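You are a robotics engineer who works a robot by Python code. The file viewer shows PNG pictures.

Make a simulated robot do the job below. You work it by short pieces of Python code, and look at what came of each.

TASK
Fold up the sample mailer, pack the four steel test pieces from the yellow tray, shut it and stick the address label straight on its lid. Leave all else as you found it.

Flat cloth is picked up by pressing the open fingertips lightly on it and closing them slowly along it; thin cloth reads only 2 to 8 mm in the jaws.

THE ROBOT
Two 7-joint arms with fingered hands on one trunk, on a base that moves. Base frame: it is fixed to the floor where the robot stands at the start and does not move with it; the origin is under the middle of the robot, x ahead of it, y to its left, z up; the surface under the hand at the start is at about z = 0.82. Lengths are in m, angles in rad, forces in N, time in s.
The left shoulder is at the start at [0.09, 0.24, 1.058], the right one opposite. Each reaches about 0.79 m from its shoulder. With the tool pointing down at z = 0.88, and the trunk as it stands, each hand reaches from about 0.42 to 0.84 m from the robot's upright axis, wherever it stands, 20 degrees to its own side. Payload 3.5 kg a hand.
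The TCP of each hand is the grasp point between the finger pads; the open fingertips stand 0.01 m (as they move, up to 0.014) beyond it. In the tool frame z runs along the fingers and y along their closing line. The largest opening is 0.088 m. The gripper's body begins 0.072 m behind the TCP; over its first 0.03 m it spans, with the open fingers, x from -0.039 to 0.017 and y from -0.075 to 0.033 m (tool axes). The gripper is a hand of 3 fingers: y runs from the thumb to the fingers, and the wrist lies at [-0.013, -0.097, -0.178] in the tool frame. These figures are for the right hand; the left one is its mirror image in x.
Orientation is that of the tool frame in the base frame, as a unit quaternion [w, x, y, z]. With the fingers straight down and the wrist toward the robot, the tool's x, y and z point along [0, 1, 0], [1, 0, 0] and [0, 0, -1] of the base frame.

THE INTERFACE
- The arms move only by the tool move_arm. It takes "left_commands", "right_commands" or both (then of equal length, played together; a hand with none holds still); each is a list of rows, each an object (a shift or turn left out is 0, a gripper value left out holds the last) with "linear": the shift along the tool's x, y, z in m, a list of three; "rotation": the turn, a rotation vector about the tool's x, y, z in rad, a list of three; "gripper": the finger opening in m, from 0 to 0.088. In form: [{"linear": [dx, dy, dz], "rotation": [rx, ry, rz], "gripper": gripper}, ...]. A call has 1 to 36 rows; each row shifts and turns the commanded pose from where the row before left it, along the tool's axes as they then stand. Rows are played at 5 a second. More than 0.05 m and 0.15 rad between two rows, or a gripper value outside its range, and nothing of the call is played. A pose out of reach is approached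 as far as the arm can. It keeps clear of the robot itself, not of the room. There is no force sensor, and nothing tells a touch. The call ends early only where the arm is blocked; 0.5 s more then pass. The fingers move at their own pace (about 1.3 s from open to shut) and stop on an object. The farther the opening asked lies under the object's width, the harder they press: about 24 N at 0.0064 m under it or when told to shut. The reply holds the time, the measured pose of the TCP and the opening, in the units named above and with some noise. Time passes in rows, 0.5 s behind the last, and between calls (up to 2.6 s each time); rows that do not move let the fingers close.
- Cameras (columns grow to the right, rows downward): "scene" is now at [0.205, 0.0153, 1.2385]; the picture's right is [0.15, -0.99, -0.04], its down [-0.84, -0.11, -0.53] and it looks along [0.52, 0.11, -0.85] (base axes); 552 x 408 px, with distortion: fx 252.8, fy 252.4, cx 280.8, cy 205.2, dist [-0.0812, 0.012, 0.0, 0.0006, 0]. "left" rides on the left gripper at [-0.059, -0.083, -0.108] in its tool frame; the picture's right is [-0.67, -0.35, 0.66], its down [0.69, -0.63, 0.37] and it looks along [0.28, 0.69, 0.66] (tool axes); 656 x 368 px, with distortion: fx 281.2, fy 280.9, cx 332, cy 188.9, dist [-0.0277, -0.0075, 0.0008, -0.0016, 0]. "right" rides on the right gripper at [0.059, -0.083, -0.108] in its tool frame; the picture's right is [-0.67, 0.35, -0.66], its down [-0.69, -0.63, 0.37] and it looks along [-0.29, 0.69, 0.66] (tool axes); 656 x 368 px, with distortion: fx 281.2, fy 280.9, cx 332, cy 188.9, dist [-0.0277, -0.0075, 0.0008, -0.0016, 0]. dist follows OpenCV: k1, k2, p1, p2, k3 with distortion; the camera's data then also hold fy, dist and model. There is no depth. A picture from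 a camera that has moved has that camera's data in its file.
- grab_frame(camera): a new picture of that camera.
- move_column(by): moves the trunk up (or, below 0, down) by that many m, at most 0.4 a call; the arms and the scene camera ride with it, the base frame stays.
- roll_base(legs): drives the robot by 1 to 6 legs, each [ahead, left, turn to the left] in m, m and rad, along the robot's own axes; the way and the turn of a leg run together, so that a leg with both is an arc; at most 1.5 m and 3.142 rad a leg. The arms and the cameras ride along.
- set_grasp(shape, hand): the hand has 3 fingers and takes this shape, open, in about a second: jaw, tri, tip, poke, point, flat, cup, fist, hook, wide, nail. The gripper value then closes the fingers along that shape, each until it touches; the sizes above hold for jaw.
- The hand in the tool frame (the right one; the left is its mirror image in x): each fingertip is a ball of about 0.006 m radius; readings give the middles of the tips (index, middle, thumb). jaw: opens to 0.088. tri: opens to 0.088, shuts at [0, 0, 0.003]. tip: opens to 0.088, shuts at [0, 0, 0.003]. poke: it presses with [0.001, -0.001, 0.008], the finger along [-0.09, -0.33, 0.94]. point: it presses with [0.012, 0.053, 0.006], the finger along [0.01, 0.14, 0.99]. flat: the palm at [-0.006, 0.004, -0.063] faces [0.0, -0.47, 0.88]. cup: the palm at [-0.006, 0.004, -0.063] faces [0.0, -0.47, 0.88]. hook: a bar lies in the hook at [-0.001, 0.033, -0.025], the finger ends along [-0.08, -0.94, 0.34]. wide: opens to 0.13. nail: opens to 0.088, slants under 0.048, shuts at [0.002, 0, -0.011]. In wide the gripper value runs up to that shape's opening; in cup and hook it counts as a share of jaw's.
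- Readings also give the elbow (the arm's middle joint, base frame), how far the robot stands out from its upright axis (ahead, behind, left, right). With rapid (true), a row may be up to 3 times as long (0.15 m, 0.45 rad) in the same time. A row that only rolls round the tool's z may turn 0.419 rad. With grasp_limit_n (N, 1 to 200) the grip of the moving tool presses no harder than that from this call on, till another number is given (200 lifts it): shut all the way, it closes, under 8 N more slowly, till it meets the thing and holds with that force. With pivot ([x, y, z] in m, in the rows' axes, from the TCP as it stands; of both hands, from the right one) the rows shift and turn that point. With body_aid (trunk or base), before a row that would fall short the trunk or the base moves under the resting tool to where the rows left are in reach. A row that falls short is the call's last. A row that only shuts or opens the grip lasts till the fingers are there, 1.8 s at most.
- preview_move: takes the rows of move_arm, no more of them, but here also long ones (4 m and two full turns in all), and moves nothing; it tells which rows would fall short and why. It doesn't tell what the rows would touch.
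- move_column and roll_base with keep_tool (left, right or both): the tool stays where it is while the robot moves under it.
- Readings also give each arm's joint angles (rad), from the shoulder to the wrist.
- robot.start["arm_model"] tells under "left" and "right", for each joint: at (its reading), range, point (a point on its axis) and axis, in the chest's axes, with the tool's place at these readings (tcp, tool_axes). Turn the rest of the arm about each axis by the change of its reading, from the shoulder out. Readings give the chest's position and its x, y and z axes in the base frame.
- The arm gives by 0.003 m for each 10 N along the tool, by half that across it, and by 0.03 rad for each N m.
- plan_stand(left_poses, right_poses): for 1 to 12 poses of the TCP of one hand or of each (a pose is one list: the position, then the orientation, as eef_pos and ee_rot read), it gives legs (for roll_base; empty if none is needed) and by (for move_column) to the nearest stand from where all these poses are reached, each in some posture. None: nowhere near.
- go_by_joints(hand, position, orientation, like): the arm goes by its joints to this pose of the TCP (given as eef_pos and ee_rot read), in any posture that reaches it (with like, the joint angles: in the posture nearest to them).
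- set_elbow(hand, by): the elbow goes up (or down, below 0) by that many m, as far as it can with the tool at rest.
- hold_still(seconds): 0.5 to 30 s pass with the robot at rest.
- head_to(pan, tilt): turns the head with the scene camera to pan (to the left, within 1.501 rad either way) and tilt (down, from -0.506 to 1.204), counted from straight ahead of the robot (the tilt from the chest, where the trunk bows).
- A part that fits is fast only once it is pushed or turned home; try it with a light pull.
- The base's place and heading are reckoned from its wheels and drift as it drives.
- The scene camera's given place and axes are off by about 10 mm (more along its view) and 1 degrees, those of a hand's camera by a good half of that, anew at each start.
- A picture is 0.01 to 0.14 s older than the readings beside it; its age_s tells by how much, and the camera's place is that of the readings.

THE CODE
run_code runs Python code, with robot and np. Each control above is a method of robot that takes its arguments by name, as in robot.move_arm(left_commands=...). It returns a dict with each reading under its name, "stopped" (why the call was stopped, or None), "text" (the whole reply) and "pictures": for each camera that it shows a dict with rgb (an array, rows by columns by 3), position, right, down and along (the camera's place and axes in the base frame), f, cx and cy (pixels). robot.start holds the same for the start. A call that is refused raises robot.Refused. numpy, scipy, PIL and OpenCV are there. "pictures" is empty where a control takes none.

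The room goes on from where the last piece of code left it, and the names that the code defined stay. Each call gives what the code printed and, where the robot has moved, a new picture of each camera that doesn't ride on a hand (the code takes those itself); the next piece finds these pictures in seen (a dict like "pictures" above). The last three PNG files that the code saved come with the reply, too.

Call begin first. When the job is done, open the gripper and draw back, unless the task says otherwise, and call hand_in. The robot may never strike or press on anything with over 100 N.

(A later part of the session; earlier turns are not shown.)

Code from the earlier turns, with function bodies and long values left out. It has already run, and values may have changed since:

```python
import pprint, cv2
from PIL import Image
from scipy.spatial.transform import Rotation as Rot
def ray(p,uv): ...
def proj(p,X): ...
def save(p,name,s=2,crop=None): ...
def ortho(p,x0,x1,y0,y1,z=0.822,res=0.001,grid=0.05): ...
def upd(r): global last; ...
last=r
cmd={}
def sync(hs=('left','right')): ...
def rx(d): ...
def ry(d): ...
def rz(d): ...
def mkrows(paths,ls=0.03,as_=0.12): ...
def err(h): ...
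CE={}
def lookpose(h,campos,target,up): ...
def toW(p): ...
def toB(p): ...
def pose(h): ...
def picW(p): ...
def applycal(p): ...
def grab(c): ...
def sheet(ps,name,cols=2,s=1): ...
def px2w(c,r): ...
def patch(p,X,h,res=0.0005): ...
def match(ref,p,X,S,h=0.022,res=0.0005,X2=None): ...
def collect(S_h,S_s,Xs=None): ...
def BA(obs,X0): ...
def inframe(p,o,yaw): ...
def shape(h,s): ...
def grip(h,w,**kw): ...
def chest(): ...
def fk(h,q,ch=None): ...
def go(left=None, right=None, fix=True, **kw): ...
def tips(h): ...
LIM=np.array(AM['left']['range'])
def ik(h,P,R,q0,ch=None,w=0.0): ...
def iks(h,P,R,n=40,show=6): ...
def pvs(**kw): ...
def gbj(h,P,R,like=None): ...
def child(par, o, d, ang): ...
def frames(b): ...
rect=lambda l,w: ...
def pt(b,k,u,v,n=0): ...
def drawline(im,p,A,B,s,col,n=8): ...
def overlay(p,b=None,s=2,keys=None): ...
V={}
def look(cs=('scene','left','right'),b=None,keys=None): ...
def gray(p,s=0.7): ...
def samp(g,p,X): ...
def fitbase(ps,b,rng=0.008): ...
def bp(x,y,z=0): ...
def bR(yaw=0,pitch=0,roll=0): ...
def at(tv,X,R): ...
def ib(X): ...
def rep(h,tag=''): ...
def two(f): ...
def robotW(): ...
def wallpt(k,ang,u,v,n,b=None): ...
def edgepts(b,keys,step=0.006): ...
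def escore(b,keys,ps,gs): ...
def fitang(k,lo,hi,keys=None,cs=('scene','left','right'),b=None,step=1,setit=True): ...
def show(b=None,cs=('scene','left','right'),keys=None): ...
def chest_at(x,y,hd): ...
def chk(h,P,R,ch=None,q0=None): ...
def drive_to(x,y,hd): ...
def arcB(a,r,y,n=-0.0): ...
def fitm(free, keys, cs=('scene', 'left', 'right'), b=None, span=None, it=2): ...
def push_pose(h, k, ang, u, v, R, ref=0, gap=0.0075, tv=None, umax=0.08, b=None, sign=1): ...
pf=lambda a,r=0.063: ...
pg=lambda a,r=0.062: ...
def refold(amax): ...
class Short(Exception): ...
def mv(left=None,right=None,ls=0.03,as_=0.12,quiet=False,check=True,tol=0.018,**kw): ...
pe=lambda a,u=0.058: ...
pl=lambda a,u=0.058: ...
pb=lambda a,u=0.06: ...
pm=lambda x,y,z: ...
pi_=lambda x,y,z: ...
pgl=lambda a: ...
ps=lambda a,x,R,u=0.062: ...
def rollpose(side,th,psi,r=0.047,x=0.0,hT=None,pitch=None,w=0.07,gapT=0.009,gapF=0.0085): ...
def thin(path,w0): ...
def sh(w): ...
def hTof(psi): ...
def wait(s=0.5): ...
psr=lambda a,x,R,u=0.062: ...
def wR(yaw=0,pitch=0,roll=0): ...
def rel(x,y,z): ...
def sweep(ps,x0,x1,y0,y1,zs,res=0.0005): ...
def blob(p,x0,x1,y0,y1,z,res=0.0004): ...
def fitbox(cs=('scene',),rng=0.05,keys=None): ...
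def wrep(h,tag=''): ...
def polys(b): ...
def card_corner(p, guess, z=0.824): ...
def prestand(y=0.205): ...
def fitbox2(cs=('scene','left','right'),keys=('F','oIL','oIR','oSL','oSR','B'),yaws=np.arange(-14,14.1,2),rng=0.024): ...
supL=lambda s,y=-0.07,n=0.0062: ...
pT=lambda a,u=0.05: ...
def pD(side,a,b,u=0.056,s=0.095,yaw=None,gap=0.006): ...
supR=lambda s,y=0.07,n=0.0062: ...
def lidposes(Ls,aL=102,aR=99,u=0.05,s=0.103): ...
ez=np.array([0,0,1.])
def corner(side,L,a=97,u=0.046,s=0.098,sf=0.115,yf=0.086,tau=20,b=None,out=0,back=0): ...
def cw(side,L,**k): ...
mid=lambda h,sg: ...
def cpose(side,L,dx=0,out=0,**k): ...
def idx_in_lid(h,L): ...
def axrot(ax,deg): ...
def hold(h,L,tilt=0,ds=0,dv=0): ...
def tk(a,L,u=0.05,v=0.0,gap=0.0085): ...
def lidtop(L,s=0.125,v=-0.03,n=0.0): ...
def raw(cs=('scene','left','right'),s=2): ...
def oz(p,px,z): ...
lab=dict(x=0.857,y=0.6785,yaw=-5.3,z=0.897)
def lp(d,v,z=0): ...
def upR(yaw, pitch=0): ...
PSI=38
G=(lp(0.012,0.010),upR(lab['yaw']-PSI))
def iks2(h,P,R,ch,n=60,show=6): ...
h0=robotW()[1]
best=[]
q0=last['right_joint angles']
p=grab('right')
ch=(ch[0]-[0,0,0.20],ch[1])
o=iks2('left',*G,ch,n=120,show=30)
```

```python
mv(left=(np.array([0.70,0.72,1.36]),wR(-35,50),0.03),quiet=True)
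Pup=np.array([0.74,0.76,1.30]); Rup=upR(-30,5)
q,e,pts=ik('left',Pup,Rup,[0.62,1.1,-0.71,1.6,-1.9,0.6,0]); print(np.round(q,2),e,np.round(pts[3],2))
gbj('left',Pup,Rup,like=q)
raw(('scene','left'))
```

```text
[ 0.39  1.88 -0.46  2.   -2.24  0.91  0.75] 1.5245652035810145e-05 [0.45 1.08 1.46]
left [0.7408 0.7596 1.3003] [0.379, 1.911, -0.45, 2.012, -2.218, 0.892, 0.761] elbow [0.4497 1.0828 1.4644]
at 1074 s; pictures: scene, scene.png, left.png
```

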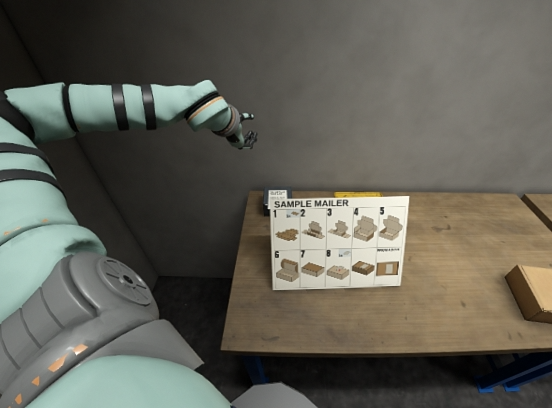

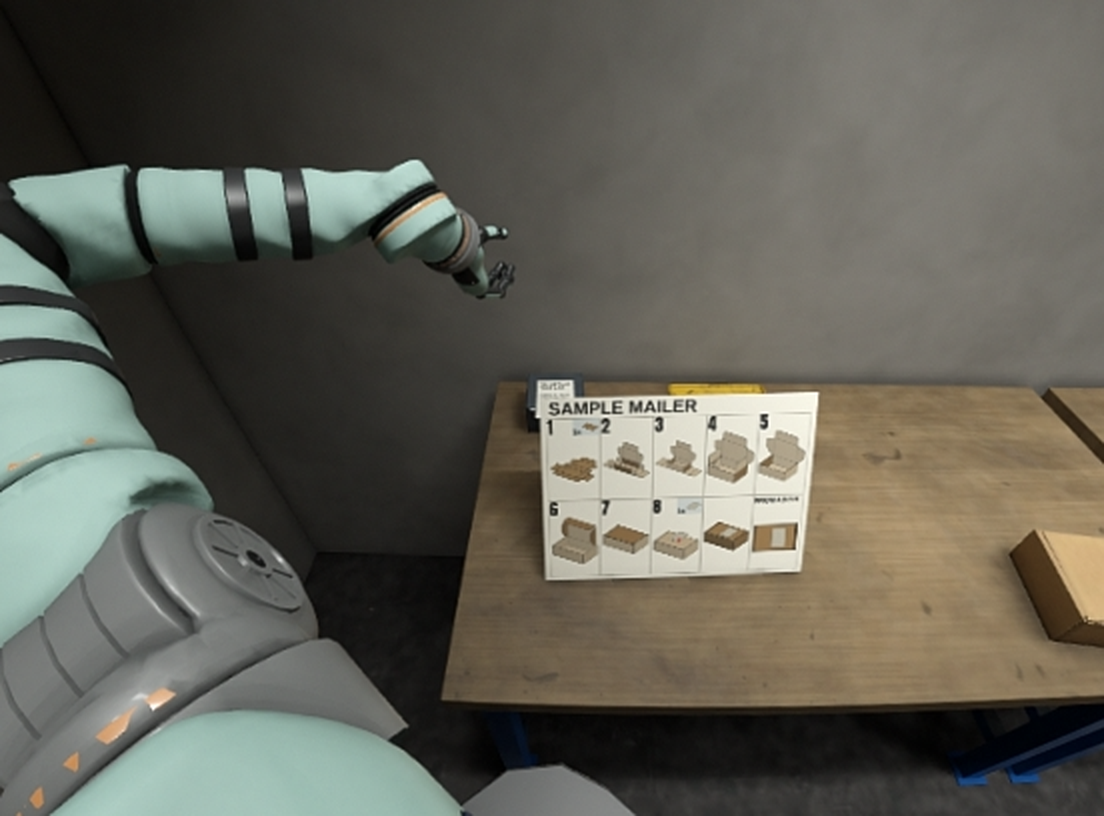

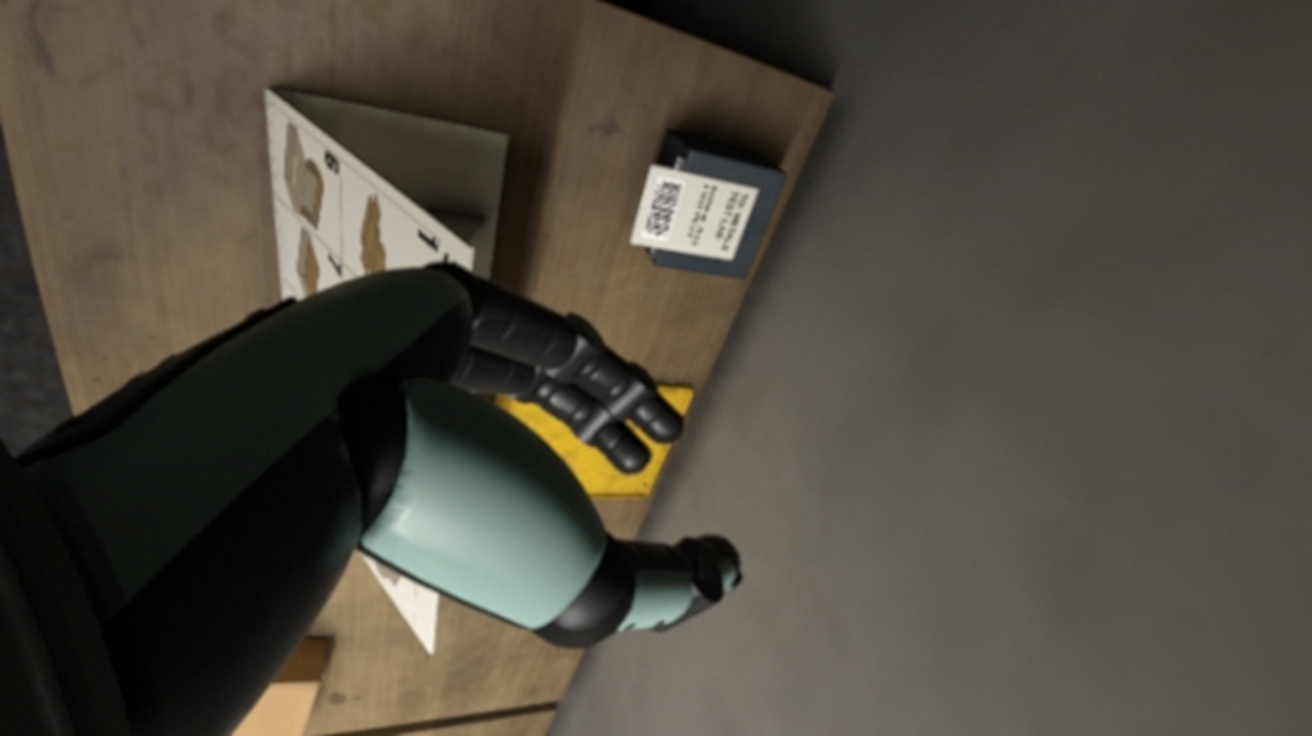

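```python
B0=V['left']
print('label',[oz(B0,u,0.897).tolist() for u in ((759,188),(734,260),(629,243),(651,165))])
print('card bl',oz(B0,(266,88),0.825),'foot back',oz(B0,(508,135),0.824),'top left',oz(B0,(473,249),1.088),'bench corner',oz(B0,(834,92),0.822))
mv(left=(np.array([0.81,0.80,1.30]),upR(-38,3)),quiet=True)
upd(robot.move_column(by=-0.2)); sync(); print(last['stopped']); wrep('left'); wrep('right')
print(last['left_joint angles'],np.round(toW(last['left_elbow']),2),chest()[0])
raw(('scene','left')); B1=V['left']
```

```text
label [[0.978, 0.726, 0.897], [0.976, 0.648, 0.897], [0.858, 0.655, 0.897], [0.863, 0.731, 0.897]]
card bl [0.553 0.727 0.825] foot back [0.745 0.719 0.824] top left [0.704 0.721 1.088] bench corner [1.073 0.819 0.822]
None
 left err [0. 0. 0.] [0. 0. 0.] tips [[812.7, 803.5, 1080.3], [804.5, 792.3, 1080.4], [810.3, 798.0, 1123.8]] w 0.0314
 right err [0. 0. 0.] [0. 0. 0.] tips [[237.1, 267.5, 1033.2], [232.9, 254.6, 1033.4], [183.8, 281.7, 1006.6]] w 0.0499
[0.393, 2.192, -0.709, 1.806, -1.154, 0.278, 0.023] [0.44 1.04 1.32] [0.0572 0.7313 1.1624]
at 1078 s; pictures: scene, scene.png, left.png
```

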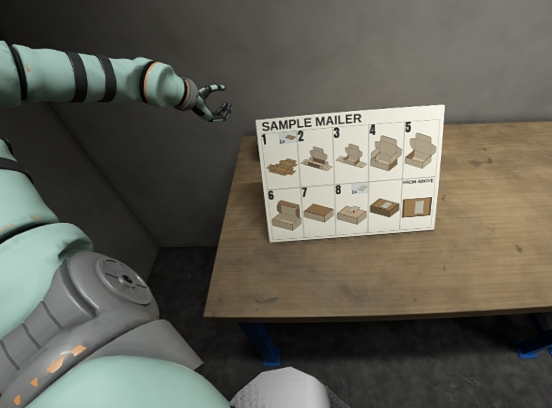

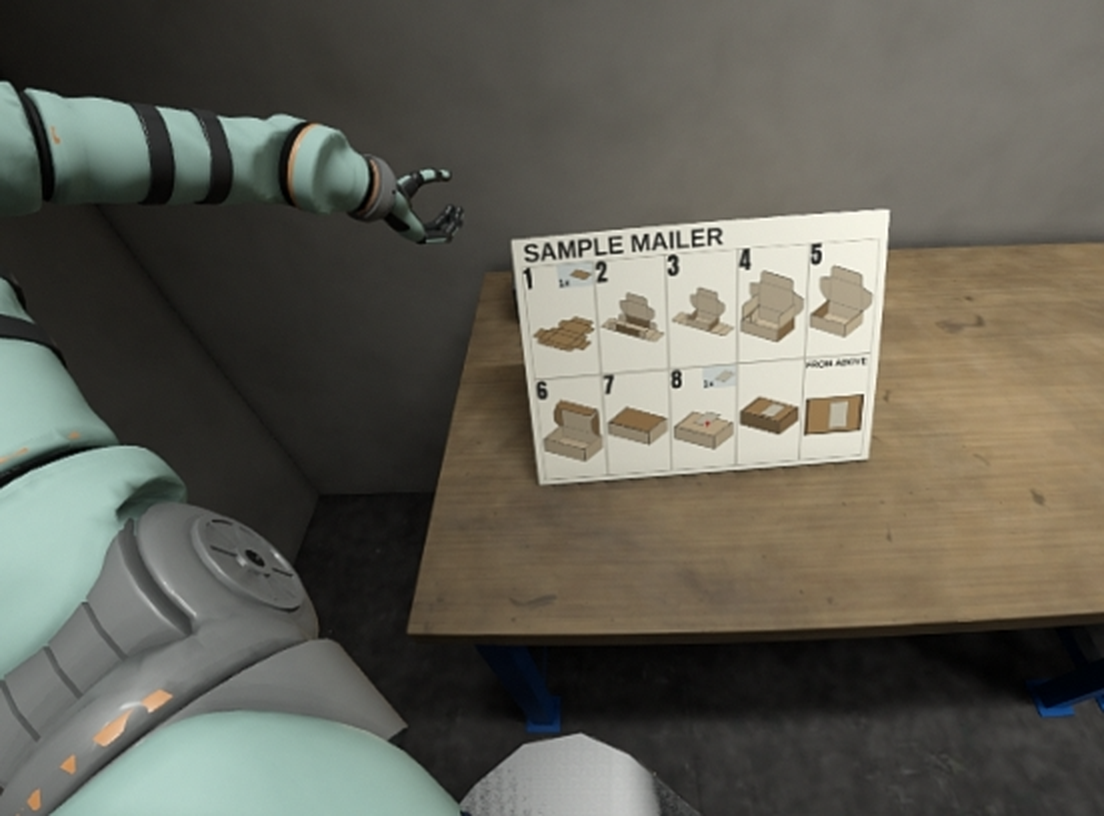

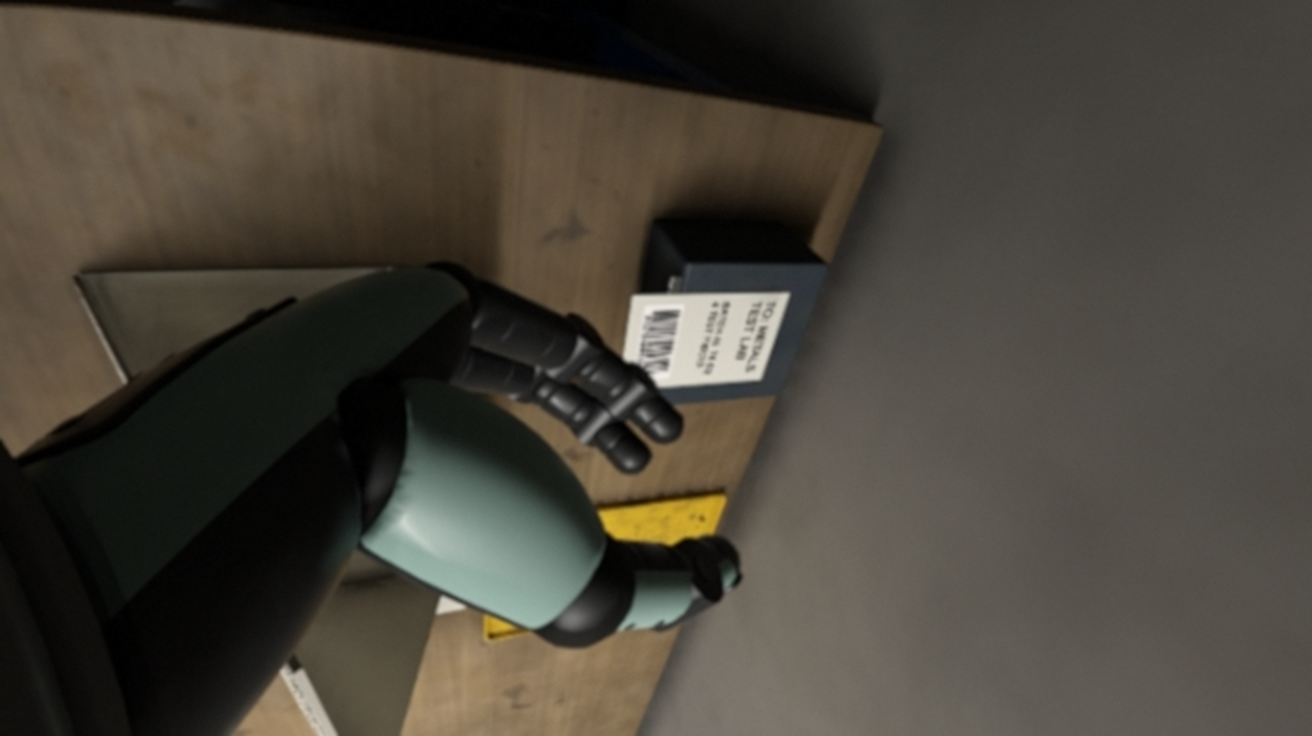

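```python
from scipy.optimize import least_squares
from scipy.ndimage import map_coordinates
lab.update(x=0.8605,y=0.693,yaw=-3.5)
def edgepts(p,C,n=14,span=7,thr=25,sides=(0,1,2,3),t0=0.1):
    # C: 4 corners (3D) of a bright quad; returns per side list of subpixel edge points
    g=cv2.GaussianBlur(p['rgb'].astype(np.float32).min(2),(0,0),0.7); U=proj(p,C); cen=U.mean(0); out=[]
    for i in sides:
        a,b=C[i],C[(i+1)%4]; ts=np.linspace(t0,1-t0,n); Q=proj(p,a+ts[:,None]*(b-a)); d=U[(i+1)%4]-U[i]; d/=np.linalg.norm(d); nr=np.array([d[1],-d[0]])
        if nr@((U[i]+U[(i+1)%4])/2-cen)<0: nr=-nr
        for q_ in Q:
            s=np.arange(-span,span+0.01,0.25); pts=q_+s[:,None]*nr
            if pts.min()<1 or pts[:,0].max()>g.shape[1]-2 or pts[:,1].max()>g.shape[0]-2: continue
            v=map_coordinates(g,[pts[:,1],pts[:,0]],order=1); dv=v[:-4]-v[4:]; k=int(np.argmax(dv))
            if dv[k]>thr*0.5 and 2<k<len(dv)-3 and v[max(0,k-6):k+1].max()>0.75*np.percentile(g,99.5):
                w_=np.clip(dv[k-2:k+3],0,None); sk=(s[k:k+5]*w_).sum()/w_.sum(); out.append((i,q_+sk*nr))
    return out
def quad(x,y,z,yaw,L=0.114,Wd=0.076,pitch=0,roll=0):
    return np.array([x,y,z])+np.array([[0,Wd/2,0],[L,Wd/2,0],[L,-Wd/2,0],[0,-Wd/2,0]])@(rz(yaw)@ry(pitch)@rx(roll)).T
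def fitquad(ps,par,free,spans=(7,4,2.5),verbose=True):
    par=dict(par)
    for span in spans:
        obs=[(p,i,ray(p,u)[0]) for p in ps for i,u in edgepts(p,quad(**par),span=span)]
        def res(v):
            C=quad(**dict(par,**dict(zip(free,v)))); r=[]
            for p,i,d in obs:
                nrm=np.cross(C[i]-p['position'],C[(i+1)%4]-p['position']); r.append(281*nrm@d/np.linalg.norm(nrm))
            return np.array(r)
        s=least_squares(res,[par[k] for k in free],loss='soft_l1',f_scale=0.5,x_scale=[1 if k in('yaw','pitch','roll') else 0.001 for k in free]); par.update(zip(free,map(float,s.x)))
    if verbose: print({k:round(v,4) for k,v in par.items()},'n',len(obs),'med px',round(float(np.median(np.abs(s.fun))),2))
    return par
def drawq(p,C,name,s=2):
    im=cv2.resize(p['rgb'],None,fx=s,fy=s,interpolation=cv2.INTER_CUBIC)
    for i in range(4):
        U=proj(p,C[i]+np.linspace(0,1,8)[:,None]*(C[(i+1)%4]-C[i])); cv2.polylines(im,[np.round((U+0.5)*s-0.5).astype(np.int32)],False,(255,0,0),1)
    Image.fromarray(im).save(name)
Bs=[B0,B1]
for P in ([0.85,0.76,1.03],[0.83,0.735,0.96]):
    mv(left=(np.array(P),upR(lab['yaw']-PSI)),ls=0.02,quiet=True); wait(0.5); Bs.append(grab('left'))
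print(last['left_joint angles'],np.round(toW(last['left_elbow']),2))
Q=dict(lab,L=0.114,Wd=0.076,pitch=0,roll=0)
for p in Bs: fitquad([p],Q,['x','y','yaw'])
Q=fitquad(Bs[1:],Q,['x','y','z','yaw','L','Wd'])
drawq(Bs[2],quad(**Q),'a.png'); drawq(Bs[3],quad(**Q),'b.png')
```

```text
[0.258, 1.536, -0.412, 1.639, -2.194, 0.464, 0.426] [0.5  1.05 1.14]
{'x': 0.8601, 'y': 0.6939, 'yaw': -3.4646, 'z': 0.897, 'L': 0.114, 'Wd': 0.076, 'pitch': 0, 'roll': 0} n 56 med px 0.36
{'x': 0.8591, 'y': 0.6952, 'yaw': -3.5032, 'z': 0.897, 'L': 0.114, 'Wd': 0.076, 'pitch': 0, 'roll': 0} n 48 med px 0.37
{'x': 0.8612, 'y': 0.6938, 'yaw': -3.3411, 'z': 0.897, 'L': 0.114, 'Wd': 0.076, 'pitch': 0, 'roll': 0} n 38 med px 0.27
{'x': 0.8583, 'y': 0.6943, 'yaw': -2.8739, 'z': 0.897, 'L': 0.114, 'Wd': 0.076, 'pitch': 0, 'roll': 0} n 52 med px 0.46
{'x': 0.8592, 'y': 0.6919, 'yaw': -3.16, 'z': 0.8947, 'L': 0.1171, 'Wd': 0.0783, 'pitch': 0, 'roll': 0} n 136 med px 0.3
at 1081 s; pictures: scene, a.png, b.png
```

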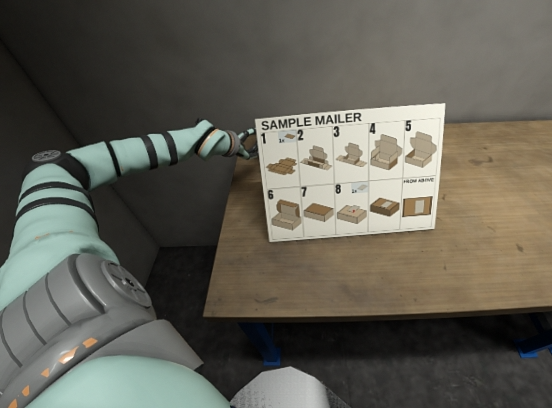

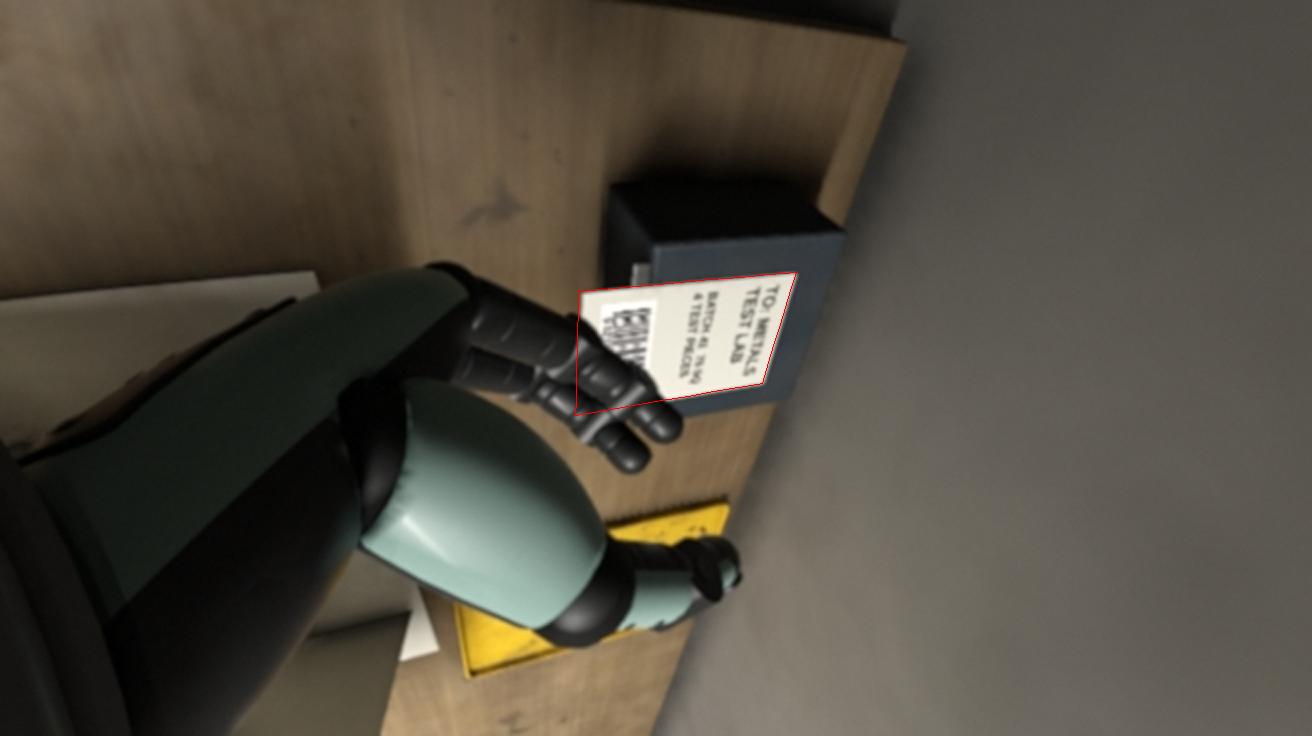

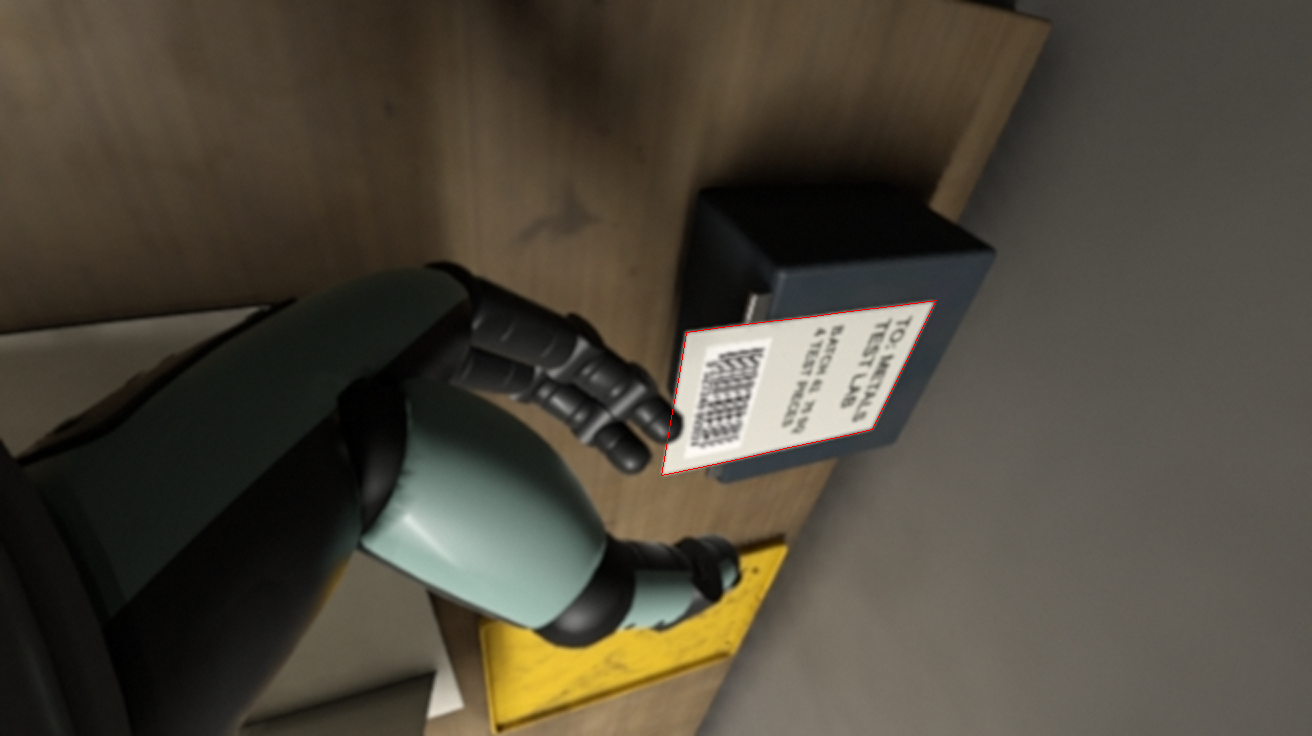

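```python
lab.update(x=Q['x'],y=Q['y'],yaw=Q['yaw'],z=0.8955)
def il(P): return (np.array(P)-[lab['x'],lab['y'],lab['z']])@rz(lab['yaw'])
print('peel bar',[np.round(il(oz(Bs[3],u,0.893))*1000,1).tolist() for u in ((749,296),(745,322),(706,474))],'block',np.round(il(oz(Bs[3],(779,274),0.894))*1000,1))
RG=upR(lab['yaw']-PSI)
mv(left=[(lp(-0.026,0.036,0.03),RG),(lp(-0.022,0.033,0.0),RG)],ls=0.012,quiet=True); wait(0.5)
Bs.append(grab('left')); print(np.round(il(tips('left'))*1000,1).tolist(),np.round(toW(last['left_elbow']),2))
Q1=fitquad(Bs[2:],Q,['x','y','z','yaw','L','Wd']); Q2=fitquad(Bs[-1:],Q1,['x','y','z','yaw'])
drawq(Bs[-1],quad(**Q1),'b.png'); raw(('scene',))
```

```text
peel bar [[24.1, 50.5, -2.5], [24.8, 38.5, -2.5], [24.6, -48.6, -2.5]] block [33.6 59.1 -1.5]
[[-14.3, 35.4, -22.8], [-22.6, 24.2, -22.7], [-18.8, 31.4, 20.7]] [0.51 1.03 1.08]
{'x': 0.8588, 'y': 0.6926, 'yaw': -3.1918, 'z': 0.8958, 'L': 0.1168, 'Wd': 0.078, 'pitch': 0, 'roll': 0} n 137 med px 0.28
{'x': 0.859, 'y': 0.6923, 'yaw': -3.1178, 'z': 0.8958, 'L': 0.1168, 'Wd': 0.078, 'pitch': 0, 'roll': 0} n 49 med px 0.03
at 1084 s; pictures: scene, b.png, scene.png
```

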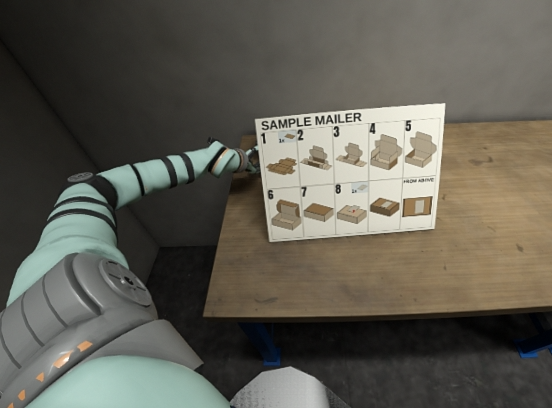

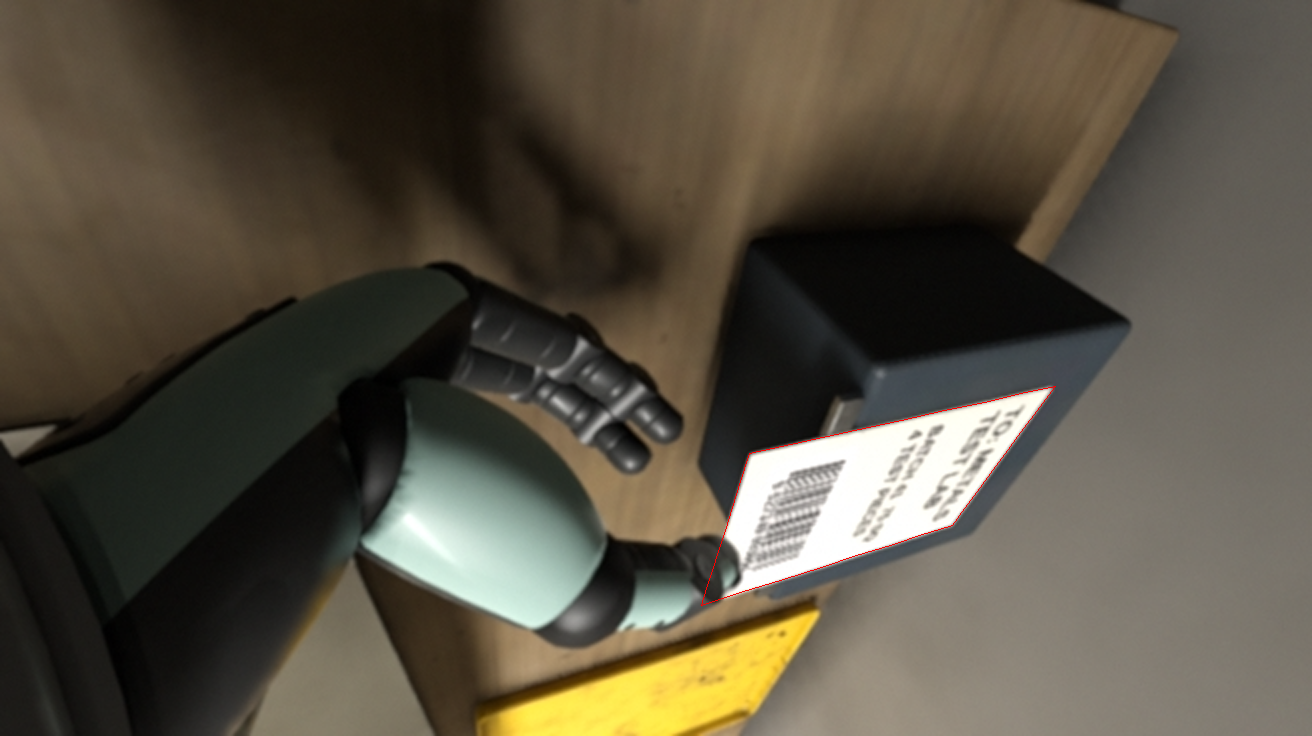

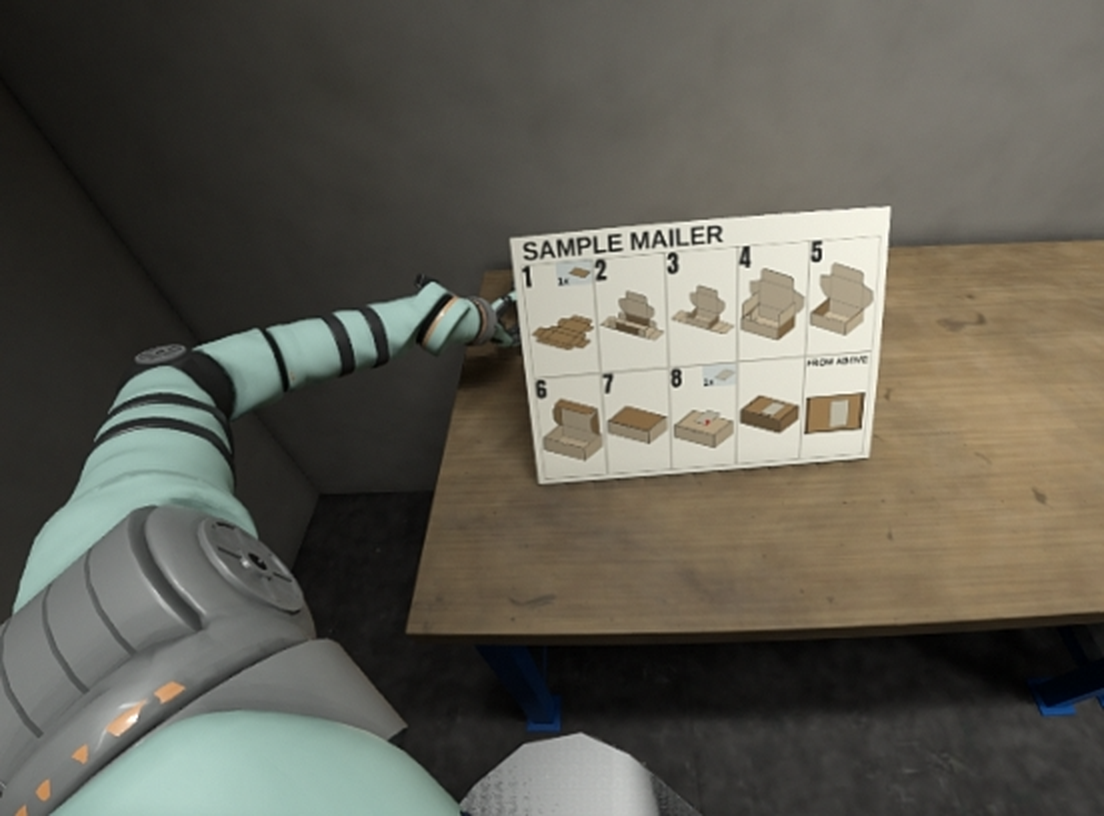

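```python
lab.update(x=0.859,y=0.6924,yaw=-3.15,z=0.8958); RG=upR(lab['yaw']-PSI)
mv(left=(lp(-0.008,0.02,0.0005),RG,0.016),ls=0.006,quiet=True)
mv(left=(lp(0.0085,0.007,0.0005),RG),ls=0.004,quiet=True); wait(0.5)
print(np.round(il(tips('left'))*1000,1).tolist(),np.round(toW(last['left_elbow']),2),err('left'))
p=grab('left'); drawq(p,quad(**Q2),'b.png'); fitquad([p],Q2,['x','y','z','yaw'])
```

```text
[[15.5, 10.3, -14.6], [7.0, -1.4, -14.4], [11.6, 6.3, 14.1]] [0.52 1.   1.08] (array([ 0.0011,  0.0006, -0.0013]), array([-0.0529, -0.1017, -0.2599]))
{'x': 0.8592, 'y': 0.6912, 'yaw': -3.1433, 'z': 0.8953, 'L': 0.1168, 'Wd': 0.078, 'pitch': 0, 'roll': 0} n 41 med px 0.08
at 1087 s; pictures: scene, b.png
```

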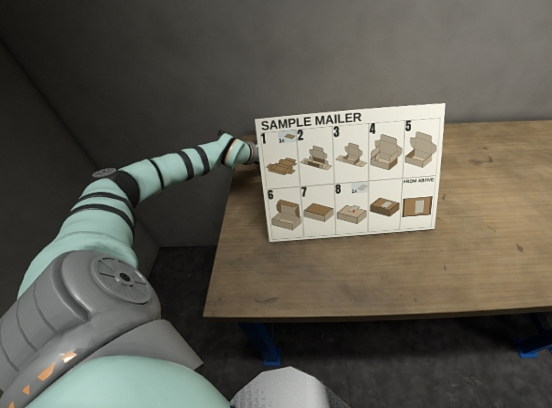

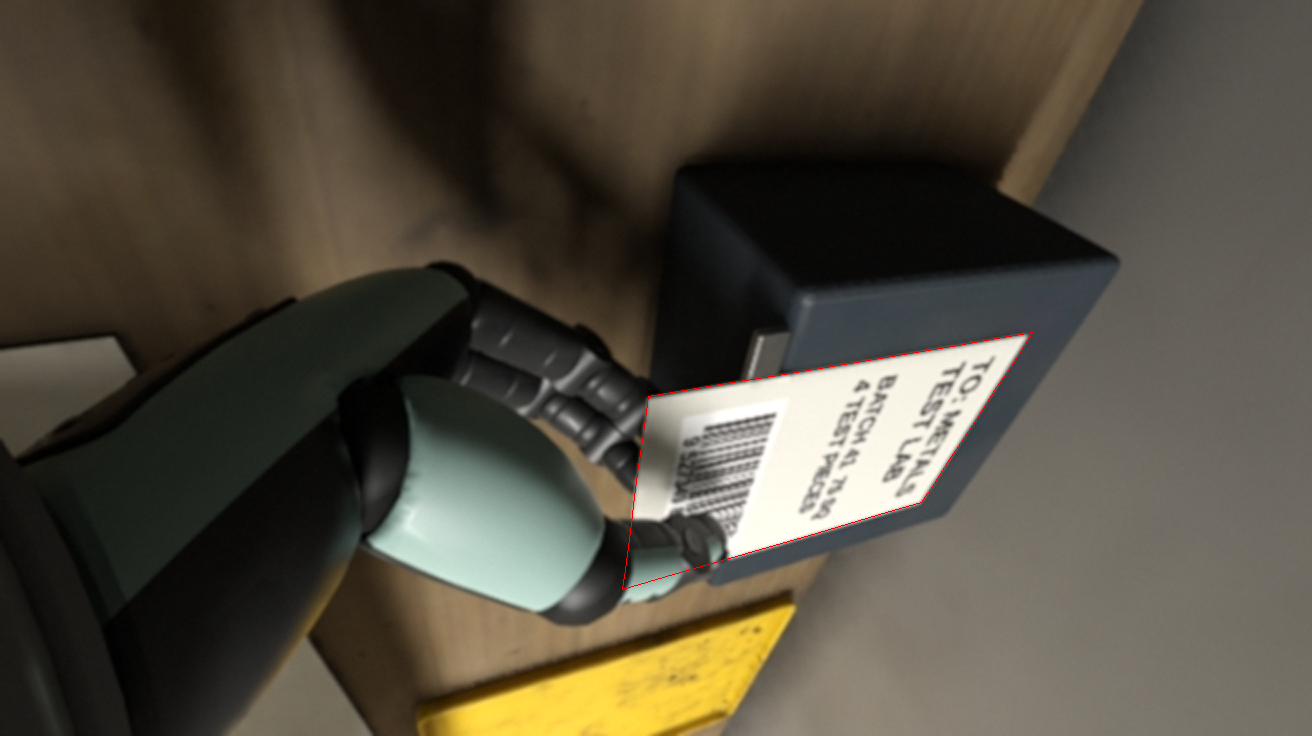

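```python
mv(left=(lp(0.009,0.007,0.001),RG,0.006),ls=0.004,quiet=True)
grip('left',0.0,grasp_limit_n=12); wait(0.5)
print(np.round(il(tips('left'))*1000,1).tolist(),err('left'))
p=grab('left'); drawq(p,quad(**Q2),'b.png'); Q3=fitquad([p],Q2,['x','y','z','yaw','pitch','roll'])
```

```text
left at [0.8705 0.6986 0.8949] err mm [ 2.1 -0.2 -1.9] deg [ 0.  -0.1 -0.3] grip 0.0
[[17.4, 9.8, -4.1], [8.2, -2.6, -4.9], [13.1, 5.3, 4.2]] (array([ 0.0021, -0.0004, -0.002 ]), array([-0.0529, -0.1017, -0.2599]))
{'x': 0.859, 'y': 0.691, 'yaw': -3.0429, 'z': 0.8949, 'L': 0.1168, 'Wd': 0.078, 'pitch': -0.0516, 'roll': -0.2373} n 44 med px 0.1
at 1090 s; pictures: scene, b.png
```

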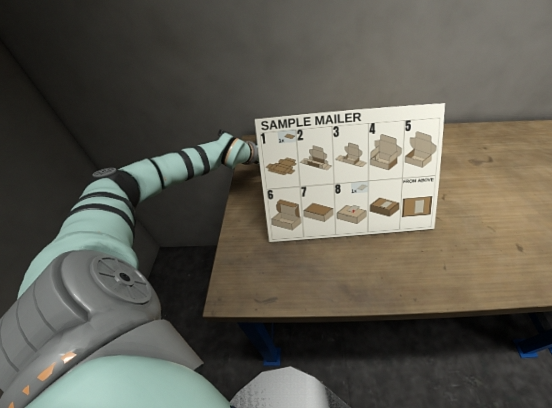

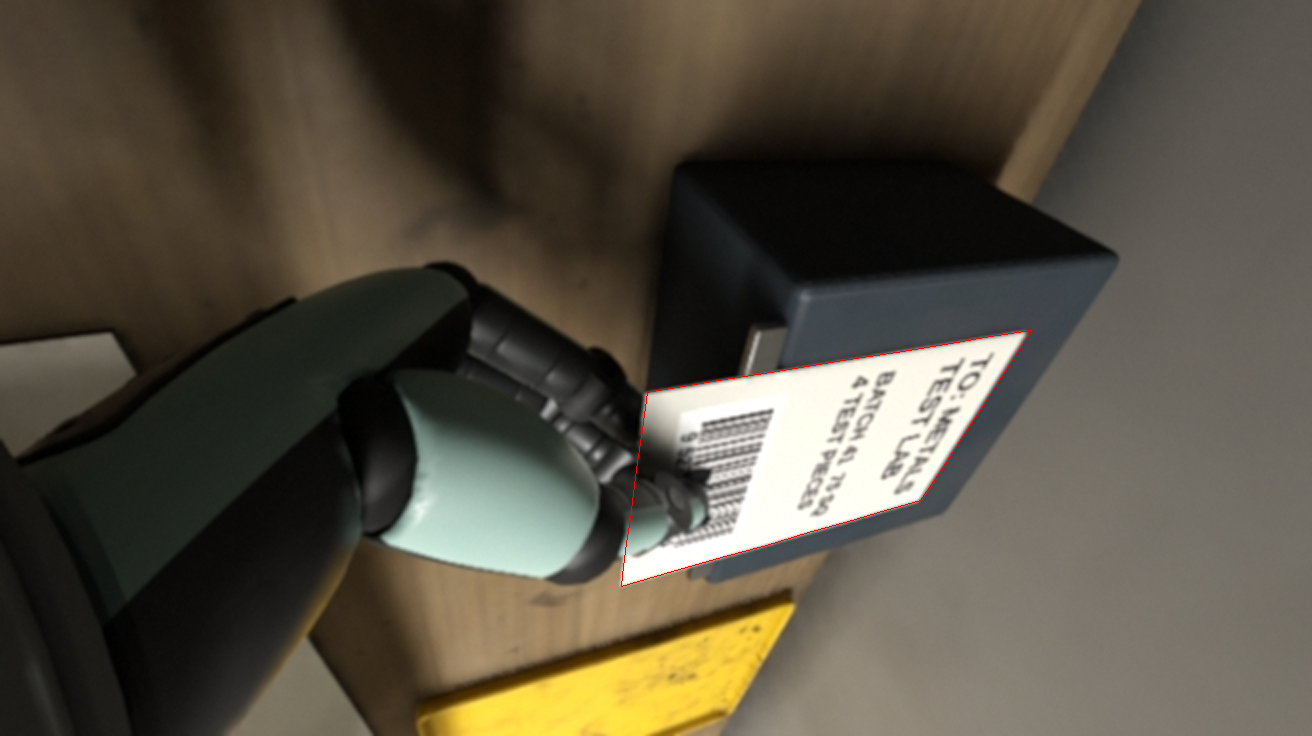

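```python
P0,Rg0=cmd['left'][0].copy(),cmd['left'][1].copy()
ly=rz(lab['yaw'])@np.array([0,1.,0]); lx=rz(lab['yaw'])@np.array([1.,0,0])
piv=lp(0.116,0,0)
def peel(a,up=0,back=0):
    Rr=axrot(ly,a); return (piv+Rr@(P0-piv)+up*ez-back*lx,Rr@Rg0)
print(np.round(il(peel(6)[0])*1000,1))
mv(left=[peel(2,0.001),peel(6,0.001)],ls=0.002,as_=0.02,quiet=True); wait(0.5)
print(np.round(il(tips('left'))*1000,1).tolist(),err('left'))
p=grab('left'); Q4=fitquad([p],dict(Q3,z=Q3['z']+0.012,pitch=6),['x','y','z','yaw','pitch','roll'],spans=(10,5,2.5)); drawq(p,quad(**Q4),'b.png')
```

```text
[ 9.7  7.  12.2]
[[15.7, 8.6, 8.6], [7.0, -1.8, 6.8], [12.5, 5.7, 15.2]] (array([ 0.0012,  0.0004, -0.0019]), array([ 0.116 , -0.1515, -0.1822]))
{'x': 0.8642, 'y': 0.6833, 'yaw': -9.1441, 'z': 0.9012, 'L': 0.1168, 'Wd': 0.078, 'pitch': 5.8442, 'roll': -8.3239} n 25 med px 0.15
at 1092 s; pictures: scene, b.png
```

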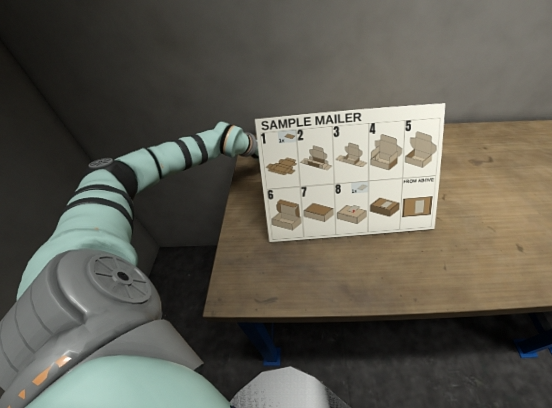

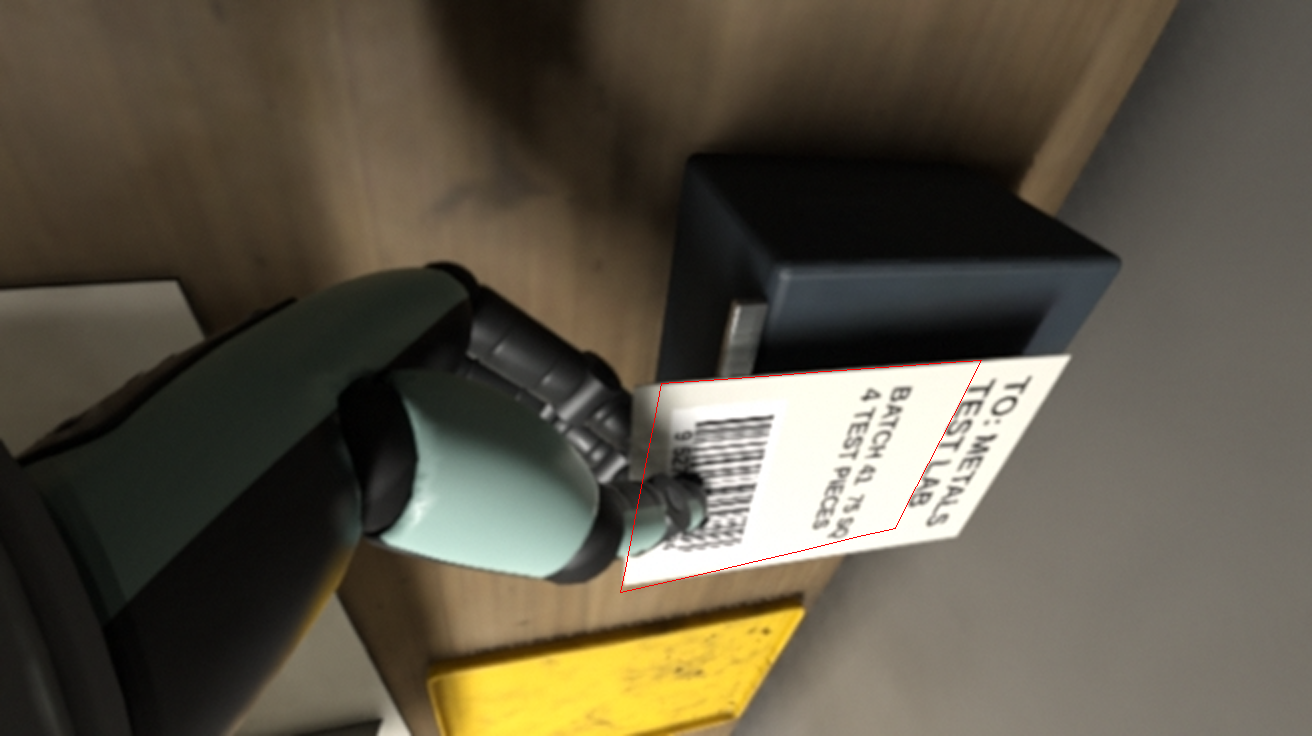

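```python
KQ=['x','y','z','yaw','pitch','roll']
def pnp(p,px,par):
    px=np.array(px,float)/2-0.25
    s=least_squares(lambda v:(proj(p,quad(**dict(par,**dict(zip(KQ,v)))))-px).ravel(),[par[k] for k in KQ],x_scale=[.001]*3+[1]*3)
    print('pnp res',np.round(s.fun,1)); return dict(par,**dict(zip(KQ,map(float,s.x))))
Q4=pnp(p,[(635,387),(1070,355),(957,535),(622,585)],dict(Q3,z=0.908))
Q4=fitquad([p],Q4,KQ,spans=(4,2.5))
def Tq(Q): return np.array([Q['x'],Q['y'],Q['z']]),rz(Q['yaw'])@ry(Q['pitch'])@rx(Q['roll'])
def Qof(t,R,par):
    y,p_,r=Rot.from_matrix(R).as_euler('ZYX',degrees=True); return dict(par,x=t[0],y=t[1],z=t[2],yaw=y,pitch=p_,roll=r)
def inhand(Q):
    P,R=pose('left'); t,Rq=Tq(Q); return R.T@(t-P),R.T@Rq
def fromhand(H,par):
    P,R=pose('left'); return Qof(P+R@H[0],R@H[1],par)
H=inhand(Q4); print(np.round(H[0]*1000,1),np.round(H[1],3))
P,R=cmd['left']; mv(left=(P+0.04*ez-0.005*lx+0.01*ly,R),ls=0.008,quiet=True); wait(0.5)
p=grab('left'); Q5=fitquad([p],fromhand(H,Q4),KQ); H=inhand(Q5); print(np.round(H[0]*1000,1),np.round(H[1],3)); drawq(p,quad(**Q5),'b.png')
```

```text
pnp res [-0.4 -0.2  0.3 -0.  -0.7  0.1  0.8  0.2]
{'x': 0.8594, 'y': 0.6922, 'yaw': -0.8542, 'z': 0.9072, 'L': 0.1168, 'Wd': 0.078, 'pitch': -3.5399, 'roll': -2.5623} n 44 med px 0.13
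[12.4  0.9 -3.5] [[-0.641 -0.765  0.067]
 [-0.163  0.051 -0.985]
 [ 0.75  -0.642 -0.157]]
{'x': 0.8555, 'y': 0.7029, 'yaw': -1.2463, 'z': 0.9476, 'L': 0.1168, 'Wd': 0.078, 'pitch': -2.9359, 'roll': -2.6242} n 44 med px 0.15
[11.7 -0.2 -4.6] [[-0.637 -0.769  0.059]
 [-0.153  0.051 -0.987]
 [ 0.756 -0.637 -0.15 ]]
at 1094 s; pictures: scene, b.png
```

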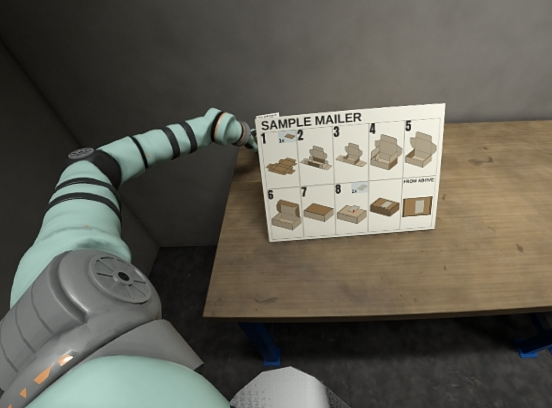

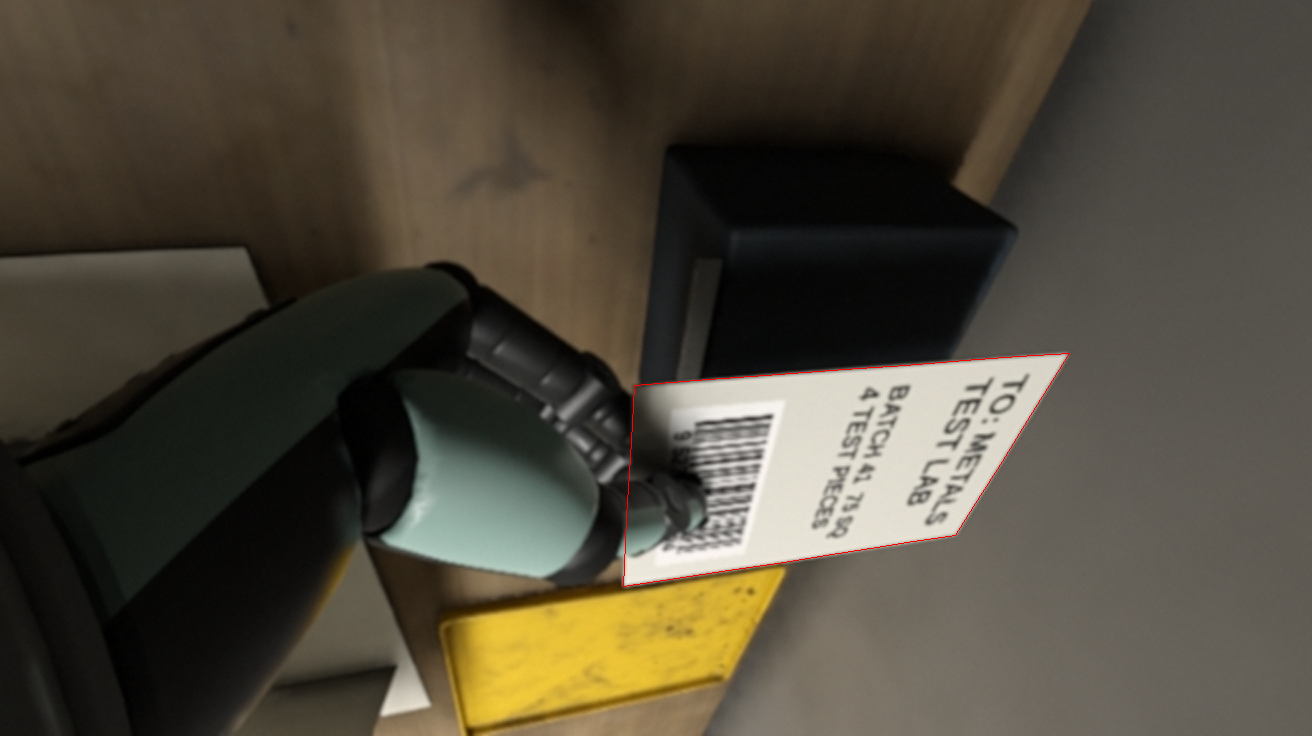

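```python
R=cmd['left'][1]
mv(left=[(np.array([0.84,0.76,1.06]),R),(np.array([0.78,0.78,1.18]),R)],ls=0.015,quiet=True)
upd(robot.move_column(by=0.1)); sync(); print(last['stopped']); wrep('left'); print(last['left_joint angles'],np.round(toW(last['left_elbow']),2))
h0=robotW()[1]
Rtr=rz(h0)@ry(12)@upR(-25)
print(chk('left',rel(0.55,0.22,1.25),Rtr))
mv(left=(rel(0.55,0.22,1.25),Rtr),ls=0.015,as_=0.06,quiet=True)
wrep('left'); print(last['left_joint angles'],np.round(toW(last['left_elbow']),2),last['stands out'])
p=grab('left'); Q5=fitquad([p],fromhand(H,Q4),KQ); drawq(p,quad(**Q5),'b.png'); print(np.round(inhand(Q5)[0]*1000,1))
```

```text
None
 left err [0. 0. 0.] [0. 0. 0.] tips [[786.0, 781.5, 1274.7], [777.8, 771.9, 1273.3], [782.3, 778.6, 1282.3]] w 0.0
[0.253, 2.18, -0.394, 1.703, -1.075, 0.611, -0.152] [0.42 1.06 1.43]
e0.000 m0.03 q4 1.79 elbow [0.45 0.92 1.46]
 left err [ 0.7 -0.7  0. ] [0.2 0.1 0.1] tips [[601.5, 512.4, 1246.9], [589.7, 507.9, 1245.8], [597.3, 510.9, 1254.6]] w 0.0
[-0.682, 2.51, 0.75, 1.808, -1.11, 0.562, 0.112] [0.45 0.92 1.46] [0.557, 0.256, 0.495, 0.595]
{'x': 0.5822, 'y': 0.5135, 'yaw': -28.0577, 'z': 1.2499, 'L': 0.1168, 'Wd': 0.078, 'pitch': 3.0648, 'roll': -0.7826} n 44 med px 0.18
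[13.7  2.3 -4.9]
at 1106 s; pictures: scene, b.png
```

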